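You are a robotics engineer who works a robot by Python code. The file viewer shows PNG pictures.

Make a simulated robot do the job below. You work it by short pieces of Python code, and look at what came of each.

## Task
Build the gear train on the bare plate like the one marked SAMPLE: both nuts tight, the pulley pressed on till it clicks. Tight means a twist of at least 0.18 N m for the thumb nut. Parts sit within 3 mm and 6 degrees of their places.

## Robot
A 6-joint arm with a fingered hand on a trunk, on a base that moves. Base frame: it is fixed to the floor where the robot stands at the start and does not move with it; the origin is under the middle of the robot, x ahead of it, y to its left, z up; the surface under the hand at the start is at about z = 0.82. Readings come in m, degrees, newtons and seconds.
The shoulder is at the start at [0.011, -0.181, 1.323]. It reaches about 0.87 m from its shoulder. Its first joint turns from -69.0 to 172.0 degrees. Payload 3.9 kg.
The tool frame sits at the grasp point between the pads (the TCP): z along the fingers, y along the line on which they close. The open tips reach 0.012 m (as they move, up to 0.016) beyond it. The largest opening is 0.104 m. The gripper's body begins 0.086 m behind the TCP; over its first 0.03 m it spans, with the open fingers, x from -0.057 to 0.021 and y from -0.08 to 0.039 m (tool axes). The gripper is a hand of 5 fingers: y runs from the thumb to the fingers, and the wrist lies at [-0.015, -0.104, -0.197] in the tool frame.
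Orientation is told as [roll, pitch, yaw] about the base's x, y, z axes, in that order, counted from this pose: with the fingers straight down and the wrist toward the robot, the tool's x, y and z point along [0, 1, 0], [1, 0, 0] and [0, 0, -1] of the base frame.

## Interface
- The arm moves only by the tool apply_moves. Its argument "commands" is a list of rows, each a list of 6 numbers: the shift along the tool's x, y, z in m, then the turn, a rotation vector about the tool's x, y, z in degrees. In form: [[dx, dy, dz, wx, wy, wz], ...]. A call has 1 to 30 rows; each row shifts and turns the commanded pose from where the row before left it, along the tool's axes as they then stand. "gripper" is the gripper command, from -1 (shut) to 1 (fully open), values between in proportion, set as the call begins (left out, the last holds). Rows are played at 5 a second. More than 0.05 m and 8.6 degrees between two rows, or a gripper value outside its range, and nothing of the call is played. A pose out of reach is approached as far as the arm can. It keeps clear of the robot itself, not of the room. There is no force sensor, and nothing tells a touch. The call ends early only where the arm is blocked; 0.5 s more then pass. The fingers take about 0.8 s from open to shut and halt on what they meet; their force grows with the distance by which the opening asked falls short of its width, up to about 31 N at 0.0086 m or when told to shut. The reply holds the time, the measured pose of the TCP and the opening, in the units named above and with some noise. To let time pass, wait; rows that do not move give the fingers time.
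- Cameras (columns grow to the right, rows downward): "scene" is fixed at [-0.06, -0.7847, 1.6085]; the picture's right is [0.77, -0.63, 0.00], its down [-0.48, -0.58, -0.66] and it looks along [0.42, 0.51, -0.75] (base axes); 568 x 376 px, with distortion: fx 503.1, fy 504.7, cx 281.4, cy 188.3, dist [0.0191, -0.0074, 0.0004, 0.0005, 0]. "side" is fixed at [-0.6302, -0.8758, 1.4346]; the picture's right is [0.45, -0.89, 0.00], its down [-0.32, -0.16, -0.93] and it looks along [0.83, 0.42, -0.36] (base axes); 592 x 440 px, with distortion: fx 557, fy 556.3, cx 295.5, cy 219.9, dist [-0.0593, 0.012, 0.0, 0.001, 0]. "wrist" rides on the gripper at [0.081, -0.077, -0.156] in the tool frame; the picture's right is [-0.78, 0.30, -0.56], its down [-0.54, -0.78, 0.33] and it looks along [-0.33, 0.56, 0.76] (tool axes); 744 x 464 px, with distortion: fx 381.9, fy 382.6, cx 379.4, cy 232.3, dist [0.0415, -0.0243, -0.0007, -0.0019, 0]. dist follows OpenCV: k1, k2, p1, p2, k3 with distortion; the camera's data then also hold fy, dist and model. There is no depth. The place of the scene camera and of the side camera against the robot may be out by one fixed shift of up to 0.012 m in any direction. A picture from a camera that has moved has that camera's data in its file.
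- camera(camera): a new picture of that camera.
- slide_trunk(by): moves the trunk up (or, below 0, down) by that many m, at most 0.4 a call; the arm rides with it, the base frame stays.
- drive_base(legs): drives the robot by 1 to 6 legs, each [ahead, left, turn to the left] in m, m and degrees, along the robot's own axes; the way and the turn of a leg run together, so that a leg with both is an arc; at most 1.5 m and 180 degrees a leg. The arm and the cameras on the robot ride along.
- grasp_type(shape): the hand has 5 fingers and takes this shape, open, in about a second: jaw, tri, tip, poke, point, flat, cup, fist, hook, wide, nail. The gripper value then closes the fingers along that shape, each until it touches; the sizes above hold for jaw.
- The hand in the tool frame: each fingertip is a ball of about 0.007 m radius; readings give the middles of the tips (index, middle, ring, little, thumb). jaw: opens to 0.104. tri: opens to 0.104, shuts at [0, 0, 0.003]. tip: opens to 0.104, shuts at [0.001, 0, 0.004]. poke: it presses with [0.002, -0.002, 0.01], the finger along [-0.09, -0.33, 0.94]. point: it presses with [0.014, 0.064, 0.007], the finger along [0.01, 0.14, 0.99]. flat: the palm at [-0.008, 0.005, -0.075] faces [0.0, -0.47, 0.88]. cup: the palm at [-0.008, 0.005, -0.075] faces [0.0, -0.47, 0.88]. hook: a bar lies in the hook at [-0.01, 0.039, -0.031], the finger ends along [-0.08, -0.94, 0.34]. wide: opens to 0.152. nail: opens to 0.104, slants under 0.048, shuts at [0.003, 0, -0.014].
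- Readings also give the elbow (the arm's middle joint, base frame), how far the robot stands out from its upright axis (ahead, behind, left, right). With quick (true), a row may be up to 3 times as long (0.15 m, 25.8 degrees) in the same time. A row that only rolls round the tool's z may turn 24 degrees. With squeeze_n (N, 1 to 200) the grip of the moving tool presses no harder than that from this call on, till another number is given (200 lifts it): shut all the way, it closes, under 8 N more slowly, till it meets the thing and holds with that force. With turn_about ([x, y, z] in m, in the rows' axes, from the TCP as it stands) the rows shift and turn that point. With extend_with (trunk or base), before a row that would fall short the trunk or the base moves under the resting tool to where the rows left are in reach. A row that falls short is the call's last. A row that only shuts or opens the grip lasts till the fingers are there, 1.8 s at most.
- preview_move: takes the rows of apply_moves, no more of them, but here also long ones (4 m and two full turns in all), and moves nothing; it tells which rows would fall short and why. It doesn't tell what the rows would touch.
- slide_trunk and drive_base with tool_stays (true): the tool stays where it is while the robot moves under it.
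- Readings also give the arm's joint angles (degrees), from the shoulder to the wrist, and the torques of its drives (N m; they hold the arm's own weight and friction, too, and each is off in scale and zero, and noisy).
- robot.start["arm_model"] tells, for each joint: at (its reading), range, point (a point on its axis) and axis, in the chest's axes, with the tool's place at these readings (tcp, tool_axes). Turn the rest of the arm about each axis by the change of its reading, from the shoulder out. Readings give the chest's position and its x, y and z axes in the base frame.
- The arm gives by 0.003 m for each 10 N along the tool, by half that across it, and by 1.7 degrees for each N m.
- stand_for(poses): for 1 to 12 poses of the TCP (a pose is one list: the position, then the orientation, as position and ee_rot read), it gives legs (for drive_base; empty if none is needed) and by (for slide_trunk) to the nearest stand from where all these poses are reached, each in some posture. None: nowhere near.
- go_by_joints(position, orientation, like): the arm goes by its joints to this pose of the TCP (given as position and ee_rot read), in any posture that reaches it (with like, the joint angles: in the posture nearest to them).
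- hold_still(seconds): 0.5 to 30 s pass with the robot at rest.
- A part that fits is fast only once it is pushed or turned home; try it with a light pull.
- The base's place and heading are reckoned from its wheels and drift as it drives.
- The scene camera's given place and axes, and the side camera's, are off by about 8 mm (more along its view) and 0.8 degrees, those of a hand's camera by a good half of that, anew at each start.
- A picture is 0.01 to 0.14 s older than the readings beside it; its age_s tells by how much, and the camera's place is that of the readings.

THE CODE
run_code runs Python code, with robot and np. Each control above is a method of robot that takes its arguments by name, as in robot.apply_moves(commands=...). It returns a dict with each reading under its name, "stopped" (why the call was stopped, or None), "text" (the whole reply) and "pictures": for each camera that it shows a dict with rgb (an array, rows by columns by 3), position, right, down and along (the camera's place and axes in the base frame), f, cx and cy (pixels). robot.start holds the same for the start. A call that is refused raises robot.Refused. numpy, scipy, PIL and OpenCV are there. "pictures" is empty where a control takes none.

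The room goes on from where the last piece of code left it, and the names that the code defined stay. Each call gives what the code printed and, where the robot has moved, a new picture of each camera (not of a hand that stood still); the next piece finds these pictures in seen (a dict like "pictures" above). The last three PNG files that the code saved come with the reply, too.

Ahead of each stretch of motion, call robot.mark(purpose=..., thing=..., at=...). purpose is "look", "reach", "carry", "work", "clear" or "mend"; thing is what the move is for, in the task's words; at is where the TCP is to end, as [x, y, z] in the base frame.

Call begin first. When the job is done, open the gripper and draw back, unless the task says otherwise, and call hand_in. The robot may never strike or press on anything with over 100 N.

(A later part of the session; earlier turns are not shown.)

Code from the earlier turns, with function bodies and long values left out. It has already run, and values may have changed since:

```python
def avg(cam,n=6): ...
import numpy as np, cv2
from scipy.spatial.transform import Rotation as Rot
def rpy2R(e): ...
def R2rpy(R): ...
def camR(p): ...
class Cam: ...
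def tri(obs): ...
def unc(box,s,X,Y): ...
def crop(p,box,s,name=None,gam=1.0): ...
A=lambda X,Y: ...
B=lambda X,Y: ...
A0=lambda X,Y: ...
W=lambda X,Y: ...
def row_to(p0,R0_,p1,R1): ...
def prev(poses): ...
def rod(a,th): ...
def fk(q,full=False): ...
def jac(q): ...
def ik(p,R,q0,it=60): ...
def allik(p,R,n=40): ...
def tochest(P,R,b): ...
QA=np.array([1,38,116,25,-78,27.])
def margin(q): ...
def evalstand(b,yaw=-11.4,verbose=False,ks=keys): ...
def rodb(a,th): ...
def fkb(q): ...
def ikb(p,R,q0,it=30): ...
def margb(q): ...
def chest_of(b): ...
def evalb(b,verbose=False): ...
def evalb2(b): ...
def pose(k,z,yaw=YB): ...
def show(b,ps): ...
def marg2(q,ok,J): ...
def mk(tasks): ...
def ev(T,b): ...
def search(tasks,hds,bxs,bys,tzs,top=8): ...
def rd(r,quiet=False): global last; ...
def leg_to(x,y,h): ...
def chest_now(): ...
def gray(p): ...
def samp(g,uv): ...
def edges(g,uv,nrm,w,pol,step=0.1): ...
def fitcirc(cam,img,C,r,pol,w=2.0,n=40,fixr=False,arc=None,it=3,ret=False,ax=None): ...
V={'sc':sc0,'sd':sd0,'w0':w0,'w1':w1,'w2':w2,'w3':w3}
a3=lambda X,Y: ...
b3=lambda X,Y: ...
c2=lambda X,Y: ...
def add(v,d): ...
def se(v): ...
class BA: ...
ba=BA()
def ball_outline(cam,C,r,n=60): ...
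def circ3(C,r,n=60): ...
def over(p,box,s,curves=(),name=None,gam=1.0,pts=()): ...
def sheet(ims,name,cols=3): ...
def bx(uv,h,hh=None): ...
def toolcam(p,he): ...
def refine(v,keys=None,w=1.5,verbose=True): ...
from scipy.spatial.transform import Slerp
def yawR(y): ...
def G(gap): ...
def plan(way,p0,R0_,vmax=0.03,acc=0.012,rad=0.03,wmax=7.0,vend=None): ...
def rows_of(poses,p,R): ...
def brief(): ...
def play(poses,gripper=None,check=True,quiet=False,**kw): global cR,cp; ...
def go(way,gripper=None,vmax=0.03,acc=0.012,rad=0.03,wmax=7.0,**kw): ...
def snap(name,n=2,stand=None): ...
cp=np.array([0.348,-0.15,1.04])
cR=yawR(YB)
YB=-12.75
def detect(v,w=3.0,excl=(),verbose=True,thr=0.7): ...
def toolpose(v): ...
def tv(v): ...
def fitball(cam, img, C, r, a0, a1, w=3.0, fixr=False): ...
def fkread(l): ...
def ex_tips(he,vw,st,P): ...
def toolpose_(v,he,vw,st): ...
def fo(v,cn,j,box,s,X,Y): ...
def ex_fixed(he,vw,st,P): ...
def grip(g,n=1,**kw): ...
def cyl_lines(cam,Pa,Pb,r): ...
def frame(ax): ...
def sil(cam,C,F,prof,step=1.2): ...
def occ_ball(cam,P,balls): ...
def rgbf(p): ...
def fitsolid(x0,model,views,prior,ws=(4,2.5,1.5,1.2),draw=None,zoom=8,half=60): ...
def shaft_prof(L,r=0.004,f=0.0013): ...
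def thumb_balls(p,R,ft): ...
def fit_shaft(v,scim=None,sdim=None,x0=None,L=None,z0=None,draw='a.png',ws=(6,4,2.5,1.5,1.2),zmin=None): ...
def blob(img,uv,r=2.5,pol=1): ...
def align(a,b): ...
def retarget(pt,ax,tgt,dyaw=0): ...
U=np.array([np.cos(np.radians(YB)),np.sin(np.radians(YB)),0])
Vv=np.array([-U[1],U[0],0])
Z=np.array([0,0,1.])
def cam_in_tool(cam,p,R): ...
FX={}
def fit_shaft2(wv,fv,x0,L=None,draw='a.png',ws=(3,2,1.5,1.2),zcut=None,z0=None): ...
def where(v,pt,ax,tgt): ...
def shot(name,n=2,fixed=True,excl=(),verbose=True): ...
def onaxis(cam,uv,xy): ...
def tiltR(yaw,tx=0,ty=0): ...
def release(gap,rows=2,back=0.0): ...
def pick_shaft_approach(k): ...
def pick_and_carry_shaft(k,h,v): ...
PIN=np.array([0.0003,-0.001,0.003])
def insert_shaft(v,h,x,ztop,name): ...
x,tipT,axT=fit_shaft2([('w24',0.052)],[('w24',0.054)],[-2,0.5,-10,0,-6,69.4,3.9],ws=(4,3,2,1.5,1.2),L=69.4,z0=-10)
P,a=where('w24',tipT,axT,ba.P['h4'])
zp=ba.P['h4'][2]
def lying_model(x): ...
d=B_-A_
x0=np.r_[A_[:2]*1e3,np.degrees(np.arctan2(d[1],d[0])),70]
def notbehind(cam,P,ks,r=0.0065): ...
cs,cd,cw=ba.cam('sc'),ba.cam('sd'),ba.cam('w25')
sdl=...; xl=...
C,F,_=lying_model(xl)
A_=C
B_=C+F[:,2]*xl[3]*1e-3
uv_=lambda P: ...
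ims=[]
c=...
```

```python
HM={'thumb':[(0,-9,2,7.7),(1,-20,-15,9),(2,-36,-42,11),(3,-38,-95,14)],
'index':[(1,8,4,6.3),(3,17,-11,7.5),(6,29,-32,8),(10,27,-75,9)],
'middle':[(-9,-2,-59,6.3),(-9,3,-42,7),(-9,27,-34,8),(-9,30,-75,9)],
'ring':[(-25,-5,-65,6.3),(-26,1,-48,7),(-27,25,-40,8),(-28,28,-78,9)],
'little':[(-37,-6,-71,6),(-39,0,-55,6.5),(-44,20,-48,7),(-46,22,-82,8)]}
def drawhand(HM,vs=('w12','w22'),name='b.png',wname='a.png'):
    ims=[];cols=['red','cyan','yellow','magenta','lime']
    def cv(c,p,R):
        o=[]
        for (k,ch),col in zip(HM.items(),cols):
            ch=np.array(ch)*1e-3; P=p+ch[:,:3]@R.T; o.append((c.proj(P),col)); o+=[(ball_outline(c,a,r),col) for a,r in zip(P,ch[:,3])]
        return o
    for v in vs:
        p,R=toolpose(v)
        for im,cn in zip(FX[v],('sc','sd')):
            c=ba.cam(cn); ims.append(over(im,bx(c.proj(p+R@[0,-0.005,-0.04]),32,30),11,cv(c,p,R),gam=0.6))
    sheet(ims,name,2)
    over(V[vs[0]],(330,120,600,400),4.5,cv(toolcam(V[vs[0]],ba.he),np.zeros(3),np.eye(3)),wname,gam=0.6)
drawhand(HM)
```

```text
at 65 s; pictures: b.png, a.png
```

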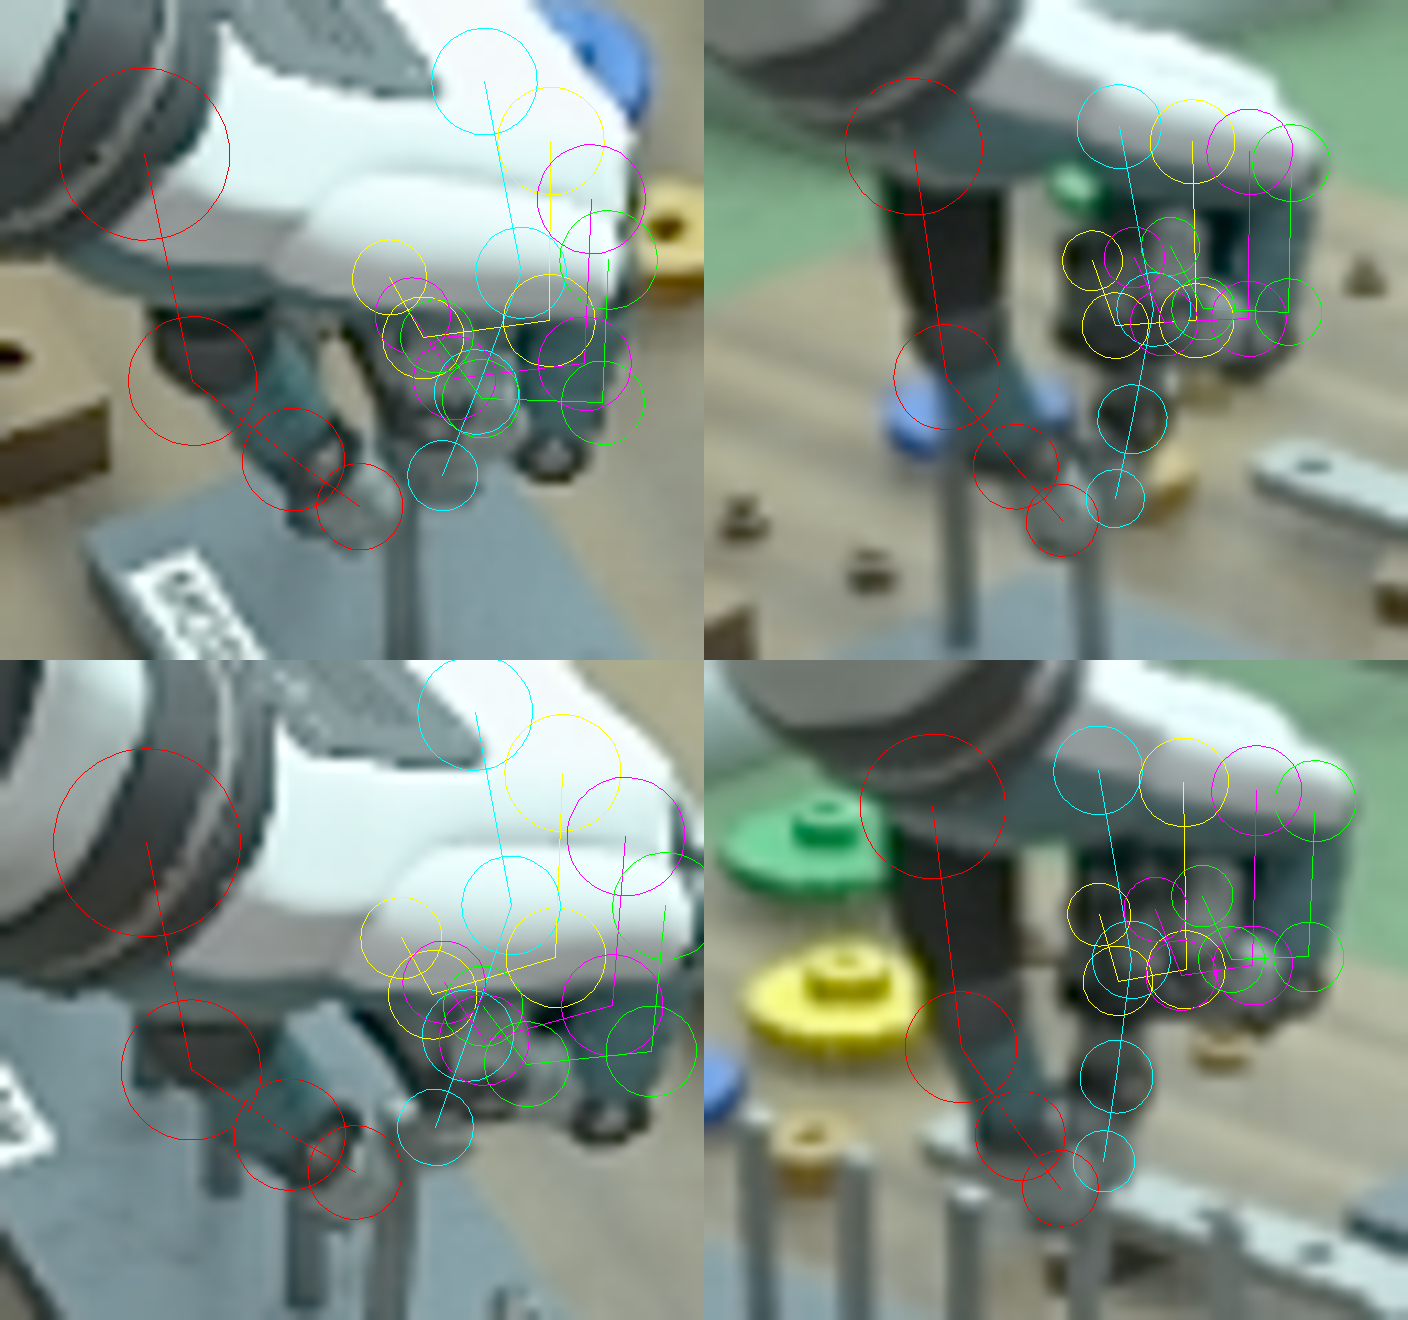

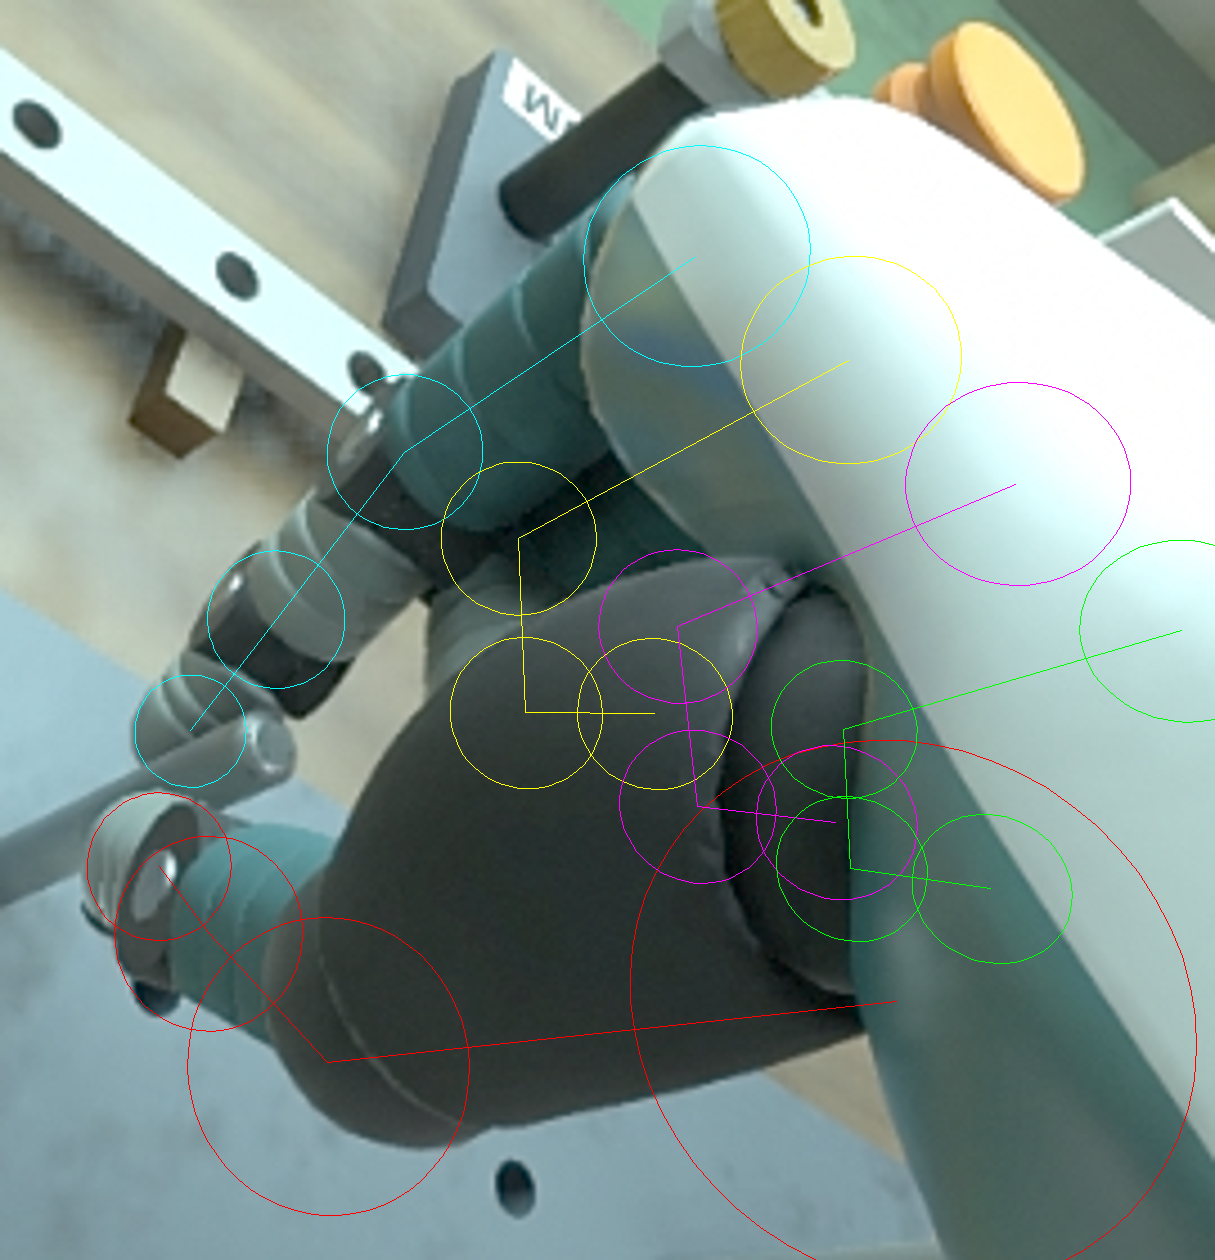

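```python
lib8=r'''
def chain(ch,step=4):
    ch=np.array(ch,float); o=[]
    for a,b in zip(ch[:-1],ch[1:]):
        n=max(2,int(np.linalg.norm(a[:3]-b[:3])/step)); o.append(a+(b-a)*np.linspace(0,1,n)[:,None])
    return np.concatenate(o)
def hand(shape,gap,squeezed=False):
    """spheres (mm, tool frame) by name; gap in mm"""
    h=(gap-4)/2; H={}
    H['thumb']=chain([(0,-9-h,2.5,7.7),(1,-18-h*0.85,-15,8.5),(3,-30-h*0.5,-43,11),(4,-33,-92,14)])
    ix={'tip':1,'tri':8.5,'jaw':6}[shape]
    def ext(x,xm,z=4,dy=0): return chain([(x,8+h+dy,z,6.3),(x+(xm-x)*0.2,17+h*0.95+dy,z-15,7.5),(x+(xm-x)*0.5,28+h*0.6,z-36,8),(xm,25,-75,9)])
    d=0 if squeezed else 9
    H['index']=ext(ix,10)
    cur={'middle':[(-9,-2-d*.1,-59+d*1.3,6.3),(-9,-1+d*.4,-38+d*1.1,7),(-9,23+d*.4,-27,8),(-9,27,-75,9)],
     'ring':[(-25,-5-d*.2,-65+d,6.3),(-26,-2+d*.2,-43+d*.9,7),(-27,21+d*.4,-30,8),(-28,25,-78,9)],
     'little':[(-37,-6-d*.2,-71+d,6),(-39,-3+d*.1,-50+d*.8,6.5),(-44,15+d*.4,-38,7),(-46,19,-82,8)]}
    H['middle']=chain(cur['middle']) if shape=='tip' else ext(-9 if shape=='tri' else -11,-9)
    H['ring']=chain(cur['ring']) if shape!='jaw' else ext(-27.5,-28,0,1)
    H['little']=chain(cur['little']) if shape!='jaw' else ext(-42.5,-46,-12-gap*0.07,2)
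    H['palm']=np.array([(x,y+5.6,-75+0.534*(y-5)-10.6,12) for x in np.linspace(-46,10,9) for y in np.linspace(-55,15,12)])
    H['wrist']=chain([(-15,-55,-132,36),(-15,-104,-197,48)],10)
    H['cam']=np.array([(81,-77,-156,22)])
    return H
def clearance(H,p,R,obs,skip=()):
    out=[]
    for k,s in H.items():
        P=p+s[:,:3]*1e-3@R.T; r=s[:,3]*1e-3
        for n,o in obs.items():
            if n in skip or (k,n) in skip: continue
            if o[0]=='cyl':
                _,c,rr,z0,z1=o; dr=np.hypot(P[:,0]-c[0],P[:,1]-c[1])-rr; dz=np.maximum(P[:,2]-z1,z0-P[:,2]); d=np.hypot(np.maximum(dr,0),np.maximum(dz,0))+np.minimum(np.maximum(dr,dz),0)
            else:
                _,c,Rb,hs=o; q=np.abs((P-c)@Rb)-hs; d=np.linalg.norm(np.maximum(q,0),axis=1)+np.minimum(q.max(1),0)
            out.append((float((d-r).min()*1e3),k,n))
    return sorted(out)
'''
open('lib8.py','w').write(lib8); exec(lib8)
RB=np.c_[U,Vv,Z]
def PB(u,v,z): return ba.P['h4']+(u*U+v*Vv+z*Z)*1e-3
def obstacles():
    zp=ba.P['h4'][2]; o={}
    for k,h in (('studM',68),('h1',58.5),('h2',58.5),('h3',58.5),('drum',75),('studD',68)): o[k]=('cyl',ba.P[k],0.004,zp,zp+h*1e-3)
    o['plate']=('box',PB(0,29,-7),RB,np.array([40,127,7])*1e-3); o['board']=('box',PB(150,30,-24),RB,np.array([230,420,10])*1e-3)
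    o['bridge']=('box',PB(113,29,-4),RB,np.array([9,122,10])*1e-3); o['screen']=('box',PB(150,-50,40),RB,np.array([3,70,56])*1e-3)
    o['sample']=('box',PB(180,-45,30),RB,np.array([14,125,50])*1e-3); o['splate']=('box',PB(180,-45,-7),RB,np.array([40,127,7])*1e-3)
    for k in('slA','slB'): o[k]=('cyl',ba.P[k],0.008,zp-0.015,ba.P[k][2])
    o['rack']=('box',(ba.P['sh2']+ba.P['sh3'])/2*[1,1,0]+(zp-0.004)*Z,RB,np.array([15,88,11])*1e-3)
    return o
OBS=obstacles()
dS=(B_-A_)/np.linalg.norm(B_-A_)
Ho=hand('tip',16); Hc=hand('tip',4,True)
b=(*last['robot x, y, heading'],0); c_,Rb_=chest_of(b)
def ikm(p,R,b=None):
    c_,Rb_=chest_of(b or (*last['robot x, y, heading'],last['chest position'][2]-1.3226))
    q,ok,J=ikb(((p-c_)@Rb_)[None],(Rb_.T@R)[None],QA,40); return marg2(q,ok,J)[0],q[0]
yawS=np.degrees(np.arctan2(-dS[1],-dS[0]))-90; print('yaw',yawS)
for s in (0.008,0.014,0.022,0.056,0.062):
  for al in (-45,-30,-15,0,15,30,45,60,70):
    R=tiltR(yawS,0,-4)@Rot.from_euler('y',-al,degrees=True).as_matrix()
    p=A_+dS*s+0.003*Z-R@PIN
    cl=clearance(Ho,p,R,OBS,skip=[('thumb','plate'),('index','plate')])[0]; m,q=ikm(p,R)
    print(s,al,'z.d %.2f'%(R[:,2]@dS),'clear %.1f %s %s'%cl,'ik %d'%m,np.round(q))
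```

```text
yaw 14.605170475544043
0.008 -45 z.d -0.71 clear -13.5 thumb studD ik -50 [ 32.  48.  31. 103. -84. -38.]
0.008 -30 z.d -0.50 clear 0.0 thumb drum ik -50 [ 38.  47.  26.  88. -72. -47.]
0.008 -15 z.d -0.26 clear 2.6 middle drum ik -50 [ 51.  45.  10.  73. -58. -59.]
0.008 0 z.d 0.00 clear -1.8 ring drum ik 28 [ 24.  45.  50.  61. -48. -32.]
0.008 15 z.d 0.26 clear -2.0 little drum ik 43 [ 15.  42.  63.  36. -42. -16.]
0.008 30 z.d 0.50 clear -2.3 index h3 ik 54 [ 12.  36.  66.   9. -38.  -5.]
0.008 45 z.d 0.71 clear -2.9 palm h2 ik 44 [ 12.  30.  61. -21. -34.   8.]
0.008 60 z.d 0.87 clear -7.1 index h2 ik 32 [ 13.  27.  51. -56. -31.  30.]
0.008 70 z.d 0.94 clear -8.8 index h2 ik 31 [ 15.  26.  43. -79. -34.  45.]
0.014 -45 z.d -0.71 clear -15.6 thumb studD ik -50 [ 32.  48.  31. 103. -84. -37.]
0.014 -30 z.d -0.50 clear -3.4 thumb drum ik -50 [ 38.  47.  26.  88. -73. -47.]
0.014 -15 z.d -0.26 clear 1.1 thumb drum ik -50 [ 52.  45.   9.  73. -58. -59.]
0.014 0 z.d 0.00 clear 1.4 ring drum ik 26 [ 26.  45.  47.  62. -48. -35.]
0.014 15 z.d 0.26 clear -1.4 little drum ik 42 [ 16.  42.  62.  37. -41. -18.]
0.014 30 z.d 0.50 clear -0.1 index h3 ik 53 [ 13.  36.  64.  10. -37.  -6.]
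0.014 45 z.d 0.71 clear -2.1 index h3 ik 43 [ 12.  31.  60. -21. -33.   8.]
0.014 60 z.d 0.87 clear -5.6 palm h2 ik 31 [ 13.  28.  50. -57. -31.  31.]
0.014 70 z.d 0.94 clear -8.1 index h2 ik 30 [ 16.  26.  42. -80. -33.  46.]
0.022 -45 z.d -0.71 clear -15.2 thumb studD ik -50 [ 32.  48.  31. 103. -85. -37.]
0.022 -30 z.d -0.50 clear -8.5 thumb drum ik -50 [ 38.  47.  26.  88. -73. -47.]
0.022 -15 z.d -0.26 clear -5.8 thumb drum ik -50 [ 44.  46.  20.  76. -59. -53.]
0.022 0 z.d 0.00 clear -3.0 thumb drum ik 22 [ 29.  45.  43.  63. -48. -38.]
0.022 15 z.d 0.26 clear -2.5 ring drum ik 40 [ 17.  42.  60.  39. -41. -20.]
0.022 30 z.d 0.50 clear -2.0 thumb drum ik 51 [ 13.  37.  63.  11. -36.  -7.]
0.022 45 z.d 0.71 clear -6.2 palm h3 ik 42 [ 13.  31.  58. -20. -32.   8.]
0.022 60 z.d 0.87 clear -5.7 palm h3 ik 29 [ 14.  28.  48. -57. -29.  32.]
0.022 70 z.d 0.94 clear -5.9 palm h2 ik 29 [ 16.  27.  40. -81. -32.  48.]
0.056 -45 z.d -0.71 clear -1.4 thumb studD ik -50 [ 32.  49.  31. 104. -87. -37.]
0.056 -30 z.d -0.50 clear -6.6 thumb studD ik -50 [ 38.  48.  26.  90. -77. -47.]
0.056 -15 z.d -0.26 clear -14.8 thumb studD ik -50 [ 42.  48.  22.  76. -58. -52.]
0.056 0 z.d 0.00 clear -1.6 thumb studD ik -50 [ 47.  45.  17.  65. -49. -58.]
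0.056 15 z.d 0.26 clear 2.4 thumb drum ik 29 [ 24.  43.  48.  46. -40. -32.]
0.056 30 z.d 0.50 clear -0.5 thumb drum ik 42 [ 18.  39.  55.  17. -33. -14.]
0.056 45 z.d 0.71 clear -3.4 thumb drum ik 35 [ 16.  34.  51. -18. -26.   6.]
0.056 60 z.d 0.87 clear -5.1 thumb drum ik 22 [ 17.  31.  40. -62. -24.  38.]
0.056 70 z.d 0.94 clear -9.9 palm h3 ik 22 [ 20.  30.  32. -88. -28.  57.]
0.062 -45 z.d -0.71 clear 2.3 thumb studD ik -50 [ 32.  49.  31. 104. -88. -37.]
0.062 -30 z.d -0.50 clear -2.0 thumb studD ik -50 [ 38.  48.  26.  90. -77. -47.]
0.062 -15 z.d -0.26 clear -10.9 thumb studD ik -50 [ 41.  48.  23.  77. -59. -53.]
0.062 0 z.d 0.00 clear -7.6 thumb studD ik -50 [ 47.  45.  17.  66. -49. -58.]
0.062 15 z.d 0.26 clear 3.3 thumb studD ik 27 [ 26.  44.  46.  47. -39. -34.]
0.062 30 z.d 0.50 clear 1.6 thumb drum ik 40 [ 19.  39.  54.  18. -32. -16.]
0.062 45 z.d 0.71 clear -1.3 thumb drum ik 34 [ 17.  34.  50. -17. -25.   5.]
0.062 60 z.d 0.87 clear -3.4 thumb drum ik 21 [ 18.  32.  39. -64. -23.  40.]
0.062 70 z.d 0.94 clear -4.3 palm h3 ik 21 [ 20.  31.  30. -90. -28.  59.]
at 65 s; pictures: none, as the robot has not moved
```

```python
def Rax(a,d): return Rot.from_rotvec(np.array(a,float)*np.radians(d)).as_matrix()
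near={k:OBS[k] for k in('h1','h2','h3','drum','studD','plate','studM','bridge')}
Ho=hand('tip',15)
for al in (0,15,25,35,45,55):
    res=[]
    for s in (0.008,0.012,0.016,0.02):
      for dl in (-25,-15,-8,0,8,15):
        for be in (-12,-8,-4,0,4):
            R=tiltR(yawS+dl,0,0)@Rax([0,1,0],-al); hx=yawR(yawS+dl)[:,0]; R=Rax(hx,be)@R
            p=A_+dS*s+0.003*Z-R@PIN
            cl=clearance(Ho,p,R,near,skip=[('thumb','plate'),('index','plate')])[0]
            dzt=(R@(np.array([0,-14.5,2.5])-[1,13.5,4]))[2]-7.7+6.3
            res.append((cl[0]-0.06*abs(dl)-0.6*abs(dzt),s,dl,be,cl,round(dzt,1)))
    res.sort(reverse=True); print(al); [print('   ',r[1:]) for r in res[:4]]
print('placing')
for al in (15,35,55):
  for psi in (-110,-90,-75,-60,-45,-30,0,30):
    R=yawR(YB+psi)@Rax([0,1,0],90-al); out=[]
    for h in (0.047,0.075):
        p=ba.P['h4']+h*Z-R@PIN; cl=clearance(Ho,p,R,OBS)[0]; m,q=ikm(p,R); out.append('clear %.1f %s %s'%cl+' ik %d '%m+str(np.round(q)))
    print(al,psi,' | '.join(out))
```

```text
0
    (0.008, 8, 4, (7.80812790742144, 'thumb', 'drum'), np.float64(2.0))
    (0.012, 0, 4, (6.979107679615052, 'thumb', 'drum'), np.float64(2.0))
    (0.008, 8, 0, (5.767573262309283, 'ring', 'drum'), np.float64(0.1))
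    (0.008, 0, 4, (6.217700039792523, 'ring', 'drum'), np.float64(2.0))
15
    (0.008, 0, 4, (7.362258073576398, 'little', 'drum'), np.float64(2.3))
    (0.008, 8, 4, (7.780745492535504, 'index', 'h3'), np.float64(2.3))
    (0.012, 0, 4, (7.160329856436299, 'little', 'drum'), np.float64(2.3))
    (0.008, 8, 0, (5.159058657509404, 'little', 'drum'), np.float64(0.3))
25
    (0.008, -8, 4, (9.213441269535346, 'little', 'drum'), np.float64(2.3))
    (0.012, -8, 4, (8.18888876536914, 'little', 'drum'), np.float64(2.3))
    (0.012, 0, 4, (7.052203120701641, 'index', 'h3'), np.float64(2.3))
    (0.008, -15, 4, (7.329434432222148, 'little', 'drum'), np.float64(2.3))
35
    (0.008, -25, 0, (10.919725499977273, 'palm', 'h3'), np.float64(0.4))
    (0.012, -25, 0, (9.619112332682441, 'little', 'drum'), np.float64(0.4))
    (0.008, -25, -4, (9.436782732344364, 'palm', 'h3'), np.float64(-1.6))
    (0.008, -15, 4, (8.732321240252299, 'palm', 'h2'), np.float64(2.4))
45
    (0.02, -25, 0, (1.8440928153883647, 'palm', 'h2'), np.float64(0.4))
    (0.02, -15, 0, (1.1901025263981422, 'palm', 'h3'), np.float64(0.4))
    (0.02, -25, 4, (2.1213203471192337, 'thumb', 'h3'), np.float64(2.3))
    (0.02, -15, 4, (1.4112826124701439, 'palm', 'h2'), np.float64(2.3))
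55
    (0.02, 0, 0, (-4.13049250656314, 'palm', 'h3'), np.float64(0.3))
    (0.008, 8, 4, (-2.855809500565857, 'middle', 'h3'), np.float64(2.2))
    (0.016, 0, -4, (-3.8419294127998316, 'palm', 'h2'), np.float64(-1.7))
    (0.012, 8, 4, (-3.3059531673540787, 'middle', 'h3'), np.float64(2.2))
placing
15 -110 clear -0.3 thumb h3 ik -25 [ 26.  19.  32. -69. -68. 198.] | clear 14.1 thumb h3 ik -18 [ 23.  19.  42. -65. -71. 190.]
15 -90 clear 7.5 thumb h3 ik -21 [ 10.  25.  51. -68. -51. 194.] | clear 9.3 index drum ik -14 [  8.  26.  59. -62. -54. 187.]
15 -75 clear 2.6 index drum ik -28 [  2.  31.  55. -72. -36. 201.] | clear 4.4 index drum ik -20 [ -0.  33.  63. -63. -38. 192.]
15 -60 clear -5.0 index drum ik -58 [ -2.  40.  52. -96. -21. 230.] | clear 1.3 index drum ik -44 [ -5.  42.  60. -82. -22. 217.]
15 -45 clear -9.1 index drum ik 12 [ -5.  47.  70. 106.  10.  27.] | clear -7.4 middle drum ik 19 [ -8.  53.  75. 124.  13.  15.]
15 -30 clear -9.7 middle drum ik 19 [ 11.  39.  31. -12.  36. 128.] | clear -8.7 middle drum ik 24 [  3.  42.  44.  -7.  29. 130.]
15 0 clear -9.3 middle drum ik -50 [ 21.  50.  30. 136. -67. -20.] | clear -6.0 middle drum ik -50 [ 39.  50.   7. 124. -77. -26.]
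15 30 clear -9.4 thumb studD ik -50 [  44.   46.   11.  110. -109.  -26.] | clear 0.8 thumb drum ik -50 [  45.   47.   13.  111. -110.  -22.]
35 -110 clear -1.5 thumb h3 ik 5 [ 26.  20.  46. -47. -74. 167.] | clear 14.0 index drum ik 9 [ 24.  21.  53. -44. -78. 162.]
35 -90 clear 6.5 thumb h3 ik 15 [ 11.  26.  64. -39. -60. 156.] | clear 9.5 index drum ik 19 [ 10.  28.  70. -36. -64. 152.]
35 -75 clear 0.7 index drum ik 21 [  3.  32.  70. -32. -46. 151.] | clear 6.6 index drum ik 24 [  2.  34.  76. -28. -51. 147.]
35 -60 clear -7.4 index drum ik 26 [ -3.  38.  70. -26. -30. 146.] | clear 4.8 middle drum ik 28 [ -5.  41.  77. -20. -35. 143.]
35 -45 clear -8.9 middle drum ik 17 [ -4.  43.  67. -11. -13. 130.] | clear 1.6 middle drum ik 24 [ -8.  47.  73.  -7. -17. 131.]
35 -30 clear -8.5 middle drum ik 14 [ -3.  50.  70.  63. -12.  57.] | clear -1.3 ring drum ik 16 [ -7.  53.  74.  52. -12.  71.]
35 0 clear -8.2 middle drum ik -50 [ 38.  50.  16. 108. -65. -29.] | clear -3.1 ring drum ik -50 [ 39.  52.  18. 106. -64. -25.]
35 30 clear -3.6 thumb drum ik -50 [ 32.  50.  34. 106. -88. -27.] | clear 9.4 thumb drum ik -50 [ 53.  50.   8.  89. -88. -40.]
55 -110 clear -0.2 thumb h3 ik 26 [ 34.  22.  44. -31. -82. 145.] | clear 13.3 index drum ik 28 [ 33.  23.  50. -29. -87. 142.]
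55 -90 clear 3.7 index drum ik 41 [ 20.  27.  63. -23. -74. 131.] | clear 9.6 index drum ik 36 [ 20.  29.  68. -21. -78. 128.]
55 -75 clear -3.9 index drum ik 50 [ 12.  32.  71. -14. -64. 121.] | clear 9.0 index drum ik 46 [ 12.  34.  76. -12. -69. 120.]
55 -60 clear -5.5 index drum ik 57 [  6.  38.  75.  -4. -53. 111.] | clear 10.3 index drum ik 57 [  5.  41.  80.  -1. -57. 111.]
55 -45 clear -11.5 middle drum ik 54 [  1.  44.  76.  11. -41.  96.] | clear 7.5 ring drum ik 54 [ -0.  47.  81.  13. -45.  98.]
55 -30 clear -3.6 middle drum ik 39 [  1.  49.  74.  33. -33.  71.] | clear 5.0 ring drum ik 39 [ -1.  53.  79.  34. -35.  75.]
55 0 clear -6.0 ring drum ik 23 [ 22.  52.  48.  86. -48.  -6.] | clear 8.2 ring drum ik 28 [ 17.  55.  56.  86. -48.   1.]
55 30 clear 3.2 thumb drum ik -50 [ 42.  48.  27.  84. -82. -40.] | clear 16.4 thumb drum ik -50 [ 43.  49.  30.  84. -83. -37.]
at 65 s; pictures: none, as the robot has not moved
```

```python
def graspR(al,dl,be):
    return Rax(yawR(yawS+dl)[:,0],be)@tiltR(yawS+dl,0,0)@Rax([0,1,0],-al)
skip=[('thumb','plate'),('index','plate')]
for al in (28,32,36,39):
  for dl in (-15,-10,-5):
    for s in (0.011,0.014):
        R=graspR(al,dl,0.5); p=A_+dS*s+0.003*Z-R@PIN
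        print(al,dl,s,['%.1f %s %s'%c for c in clearance(Ho,p,R,near,skip)[:3]],'| up',['%.1f'%clearance(Ho,p+h*Z,R,near,skip)[0][0] for h in (0.01,0.02,0.04,0.06)])
def pathclear(poses,H,obs,skip=(),p0=None):
    ps=[(cp,cR) if p0 is None else p0]+list(poses); o=[]
    for (a,Ra),(b,Rb) in zip(ps[:-1],ps[1:]):
        sl=Slerp([0,1],Rot.from_matrix([Ra,Rb])); n=max(2,int(np.linalg.norm(b-a)/0.006)+1)
        o.append(min(clearance(H,a+(b-a)*t,sl(t).as_matrix(),obs,skip)[0] for t in np.linspace(0,1,n+1)[1:]))
    return o
```

```text
28 -15 0.011 ['5.3 little drum', '10.3 palm h3', '11.8 ring drum'] | up ['5.3', '9.6', '12.1', '12.1']
28 -15 0.014 ['4.2 little drum', '9.2 thumb drum', '10.0 ring drum'] | up ['4.2', '8.7', '9.2', '9.2']
28 -10 0.011 ['6.2 little drum', '8.6 palm h3', '10.1 index h3'] | up ['6.2', '10.2', '11.0', '11.0']
28 -10 0.014 ['5.1 little drum', '8.0 thumb drum', '9.1 palm h3'] | up ['5.2', '8.0', '8.0', '8.0']
28 -5 0.011 ['6.2 index h3', '6.7 palm h3', '7.1 little drum'] | up ['7.1', '9.8', '9.8', '9.8']
28 -5 0.014 ['6.1 little drum', '6.9 thumb drum', '6.9 palm h3'] | up ['6.2', '6.9', '6.9', '6.9']
32 -15 0.011 ['7.7 palm h3', '8.3 little drum', '12.2 thumb drum'] | up ['8.4', '12.2', '12.2', '12.2']
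32 -15 0.014 ['6.7 little drum', '7.6 palm h3', '9.2 thumb drum'] | up ['6.8', '9.2', '9.2', '9.2']
32 -10 0.011 ['6.2 palm h3', '8.3 index h3', '8.8 little drum'] | up ['8.9', '11.0', '11.0', '11.0']
32 -10 0.014 ['5.8 palm h3', '7.3 little drum', '8.1 thumb drum'] | up ['7.4', '8.1', '8.1', '8.1']
32 -5 0.011 ['4.2 palm h3', '4.5 index h3', '9.4 little drum'] | up ['7.9', '9.8', '9.8', '9.8']
32 -5 0.014 ['3.8 palm h3', '5.0 index h3', '6.9 thumb drum'] | up ['6.9', '6.9', '6.9', '6.9']
36 -15 0.011 ['6.2 palm h3', '9.4 palm h2', '11.8 little drum'] | up ['11.9', '12.2', '12.2', '12.2']
36 -15 0.014 ['5.5 palm h3', '9.3 thumb drum', '9.8 little drum'] | up ['9.3', '9.3', '9.3', '9.3']
36 -10 0.011 ['4.4 palm h3', '7.7 index h3', '8.1 palm h2'] | up ['9.9', '11.0', '11.0', '11.0']
36 -10 0.014 ['3.3 palm h3', '8.0 index h3', '8.1 thumb drum'] | up ['8.1', '8.1', '8.1', '8.1']
36 -5 0.011 ['2.8 palm h3', '3.8 index h3', '6.7 palm h2'] | up ['5.9', '9.9', '9.9', '9.9']
36 -5 0.014 ['1.7 palm h3', '3.7 index h3', '6.9 thumb drum'] | up ['6.8', '6.9', '6.9', '6.9']
39 -15 0.011 ['4.6 palm h2', '6.0 palm h3', '12.1 index h3'] | up ['12.2', '12.2', '12.2', '12.2']
39 -15 0.014 ['4.7 palm h3', '6.7 palm h2', '9.3 thumb drum'] | up ['9.3', '9.3', '9.3', '9.3']
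39 -10 0.011 ['3.6 palm h2', '4.1 palm h3', '8.1 index h3'] | up ['9.1', '11.1', '11.1', '11.1']
39 -10 0.014 ['2.5 palm h3', '6.0 palm h2', '8.0 index h3'] | up ['8.1', '8.1', '8.1', '8.1']
39 -5 0.011 ['2.4 palm h2', '2.8 palm h3', '4.3 index h3'] | up ['5.0', '8.6', '9.9', '9.9']
39 -5 0.014 ['1.2 palm h3', '3.8 index h3', '5.1 palm h2'] | up ['5.6', '7.0', '7.0', '7.0']
at 65 s; pictures: none, as the robot has not moved
```

```python
AL,DL,SS=32,-10,0.012
Rg=graspR(AL,DL,0.5); pg=A_+dS*SS+0.003*Z-Rg@PIN
Rm=Slerp([0,1],Rot.from_matrix([cR,Rg]))(0.7).as_matrix()
poses=plan([(pg+0.05*Z,Rm),(pg+0.02*Z,Rg)],cp,cR,vmax=0.015,acc=0.005,wmax=5)
print(['%.1f %s %s'%c for c in pathclear(poses,Ho,near,skip)])
assert min(pathclear(poses,Ho,near,skip))[0]>4
robot.mark(purpose='mend',thing='shaft',at=list(map(float,pg)))
r=play(poses,gripper=G(0.016))
shot('w26'); print(last['fingertips'])
cs,cd,cw=ba.cam('sc'),ba.cam('sd'),ba.cam('w26'); p,R=toolpose('w26'); tb=thumb_balls(p,R,last['fingertips'])
C,F,prof=lying_model(xl); Lq,nr=sil(cw,C,F,prof); uv=cw.proj(C+Lq@F.T)
over(V['w26'],(260,200,460,400),6,[uv,cw.proj(circ3(ba.P['h4'],0.0042))],'a.png',gam=0.7)
sheet([crop(im,bx(ba.cam(cn).proj(p+0.02*Z),45),8,gam=0.6) for im,cn in zip(FX['w26'],('sc','sd'))],'b.png',2)
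```

```text
['18.2 ring drum', '18.8 ring drum', '19.7 ring drum', '18.6 thumb drum', '15.1 thumb drum', '12.3 thumb drum', '10.7 thumb drum', '10.3 thumb drum', '10.1 thumb drum', '10.0 thumb drum']
t 66.9 p [0.3794, -0.3254, 0.8825] e [-31.9, 0.5, 4.3] err mm [-0.5 -1.5 -0.1] gap 0.0147 q [18.7, 33.9, 0.0, 63.9, -1.5, -50.6, 2.3] tq [11.23, 10.89, -0.26, 6.81, -1.02, 0.5, -0.09]
w26 dpose [-0.09 -1.09  0.24] [-0.002 -0.044 -0.069] b1:0.06 b2:0.05 b3:0.02 b4:0.05 nutB:0.03
w26 tool [ 0.3798 -0.3254  0.8833] [-31.7949   0.6856   4.3822] read [0.3794, -0.3254, 0.8825] [-31.9, 0.5, 4.3]
[[0.0016, 0.0149, 0.0045], [-0.009, -0.0039, -0.0473], [-0.0249, -0.0066, -0.0561], [-0.0355, -0.0079, -0.061], [-0.0002, -0.0148, 0.0032]]
at 67 s; pictures: scene, wrist, side, a.png, b.png
```

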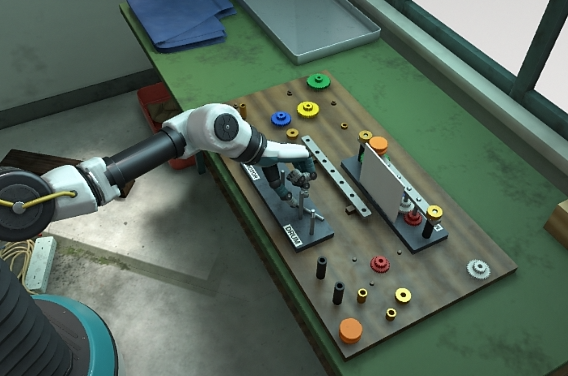

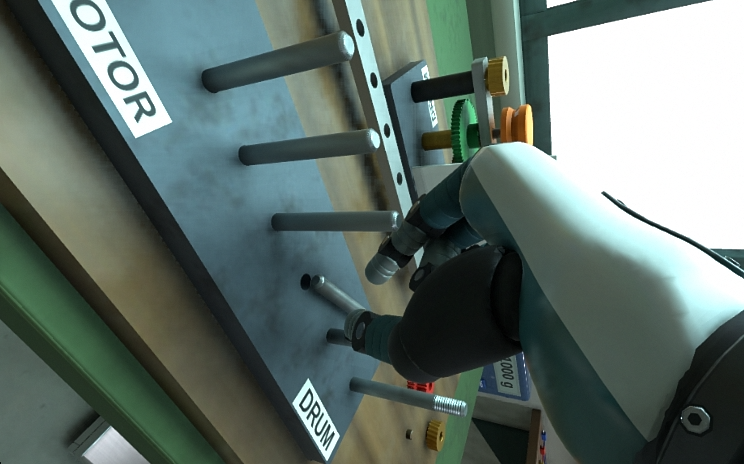

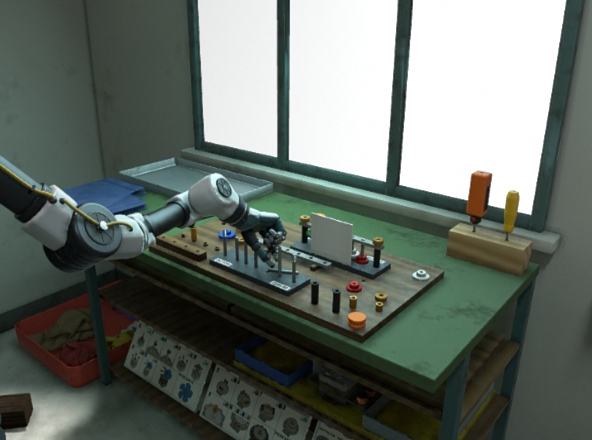

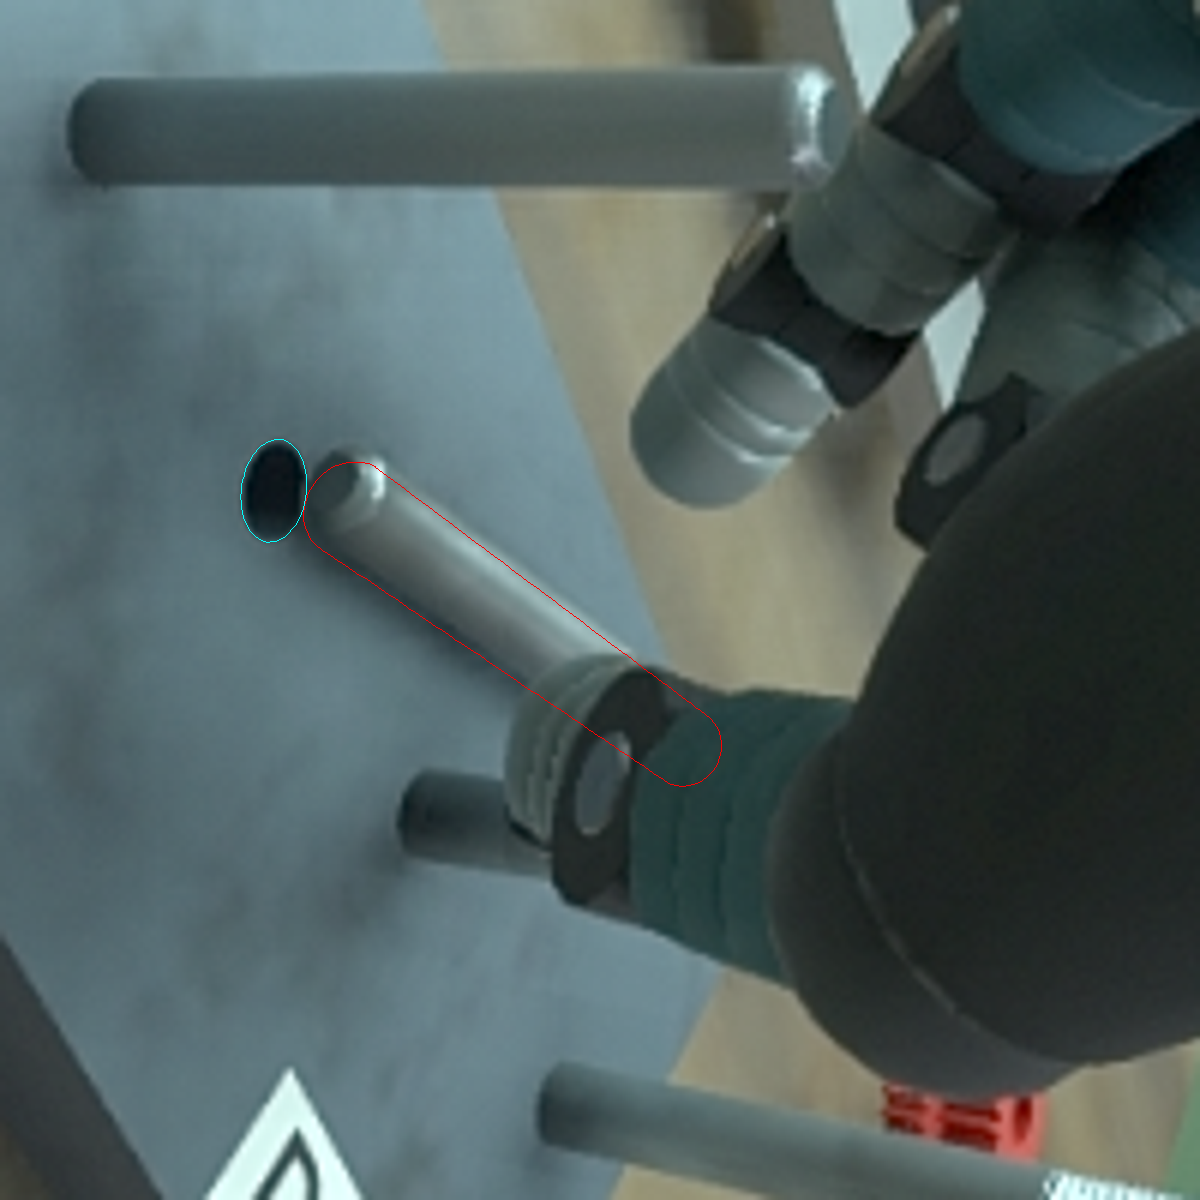

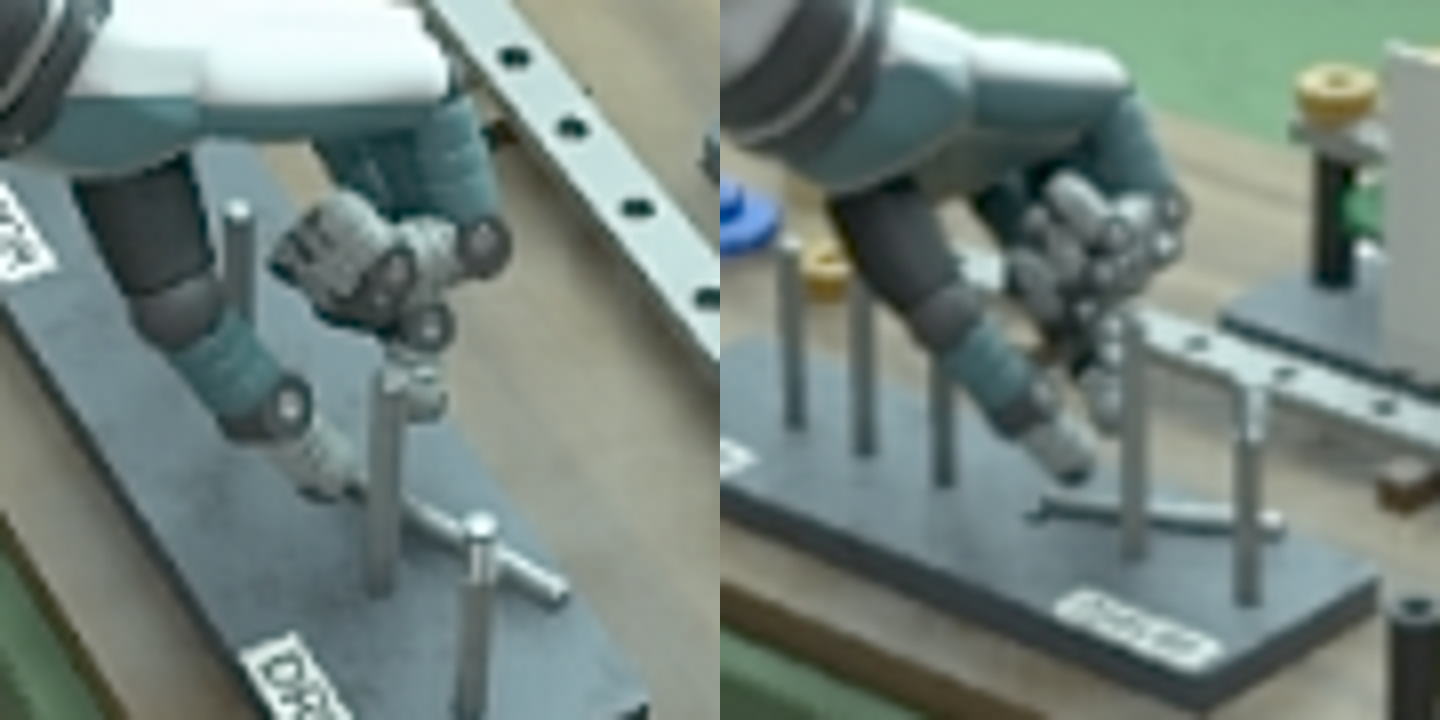

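```python
xl,sdl,e=fitsolid(xl,lying_model,[(cw,V['w26'],lambda L,P:(L[:,2]<0.04),0.4,1),(ba.cam('w25'),V['w25'],lambda L,P:(L[:,2]<0.025)&(L[:,2]>0.003),0.4,1),(cs,FX['w25'][0],lambda L,P:notbehind(cs,P,['drum','studD']),0.6,0.4)],lambda x:np.array([(x[3]-69.7)/0.3]),ws=(2.5,2,1.5),draw='b.png',zoom=6,half=55)
C,F,_=lying_model(xl); A_=C; B_=C+F[:,2]*xl[3]*1e-3; dS=F[:,2]; print(xl,uv_(A_),uv_(B_))
p,R=toolpose('w26'); ft=np.array(last['fingertips']); Fi,Ft=p+R@ft[0],p+R@ft[4]; mid=p+R@np.array([0.0006,-0.0003,0.0035])
tg=A_+dS*SS+0.0026*Z; d=tg-mid; print('move',d*1e3,'tip heights then',uv_(Fi+d),uv_(Ft+d))
r=go([(cp+d*[1,1,0.5],cR),(cp+d,cR)],vmax=0.006,acc=0.003)
shot('w27'); p,R=toolpose('w27'); ft=np.array(last['fingertips']); print(uv_(p+R@ft[0]),uv_(p+R@ft[4]),'lag',(p-cp)*1e3)
cw=ba.cam('w27'); Lq,nr=sil(cw,C,F,prof); uv=cw.proj(C+Lq@F.T)
over(V['w27'],(300,230,440,370),8,[uv,cw.proj(circ3(ba.P['h4'],0.0042))],'a.png',gam=0.7)
sheet([crop(im,bx(ba.cam(cn).proj(p+0.02*Z),36),10,gam=0.6) for im,cn in zip(FX['w27'],('sc','sd'))],'c.png',2)
```

```text
[ 375.5536 -312.3879  -74.2555   69.5847] [ 1.5 -1.4  4. ] [ 34.7 -62.6   4. ]
move [ -0.7677   2.7856 -20.5243] tip heights then [21.6 -7.2  5. ] [ -6.5 -16.7   7.4]
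t 68.1 p [0.3789, -0.3209, 0.8645] e [-32.0, 0.4, 4.4] err mm [-0.3  0.2  2.4] gap 0.015 q [19.1, 32.3, 0.0, 60.4, -3.7, -47.4, 3.3] tq [9.58, 8.35, -0.27, 4.75, -0.54, 0.4, 0.14]
w27 dpose [ 0.72 -0.88 -0.56] [ 0.067  0.029 -0.028] b1:0.03 b2:0.14 b4:0.13
w27 tool [ 0.3784 -0.3221  0.8645] [-31.8778   0.6188   4.3261] read [0.3789, -0.3209, 0.8645] [-32.0, 0.4, 4.4]
[21.5 -8.6  7.7] [ -7.9 -16.5   9.4] lag [-0.7655 -1.0202  2.4322]
at 68 s; pictures: scene, wrist, side, b.png, a.png, c.png
```

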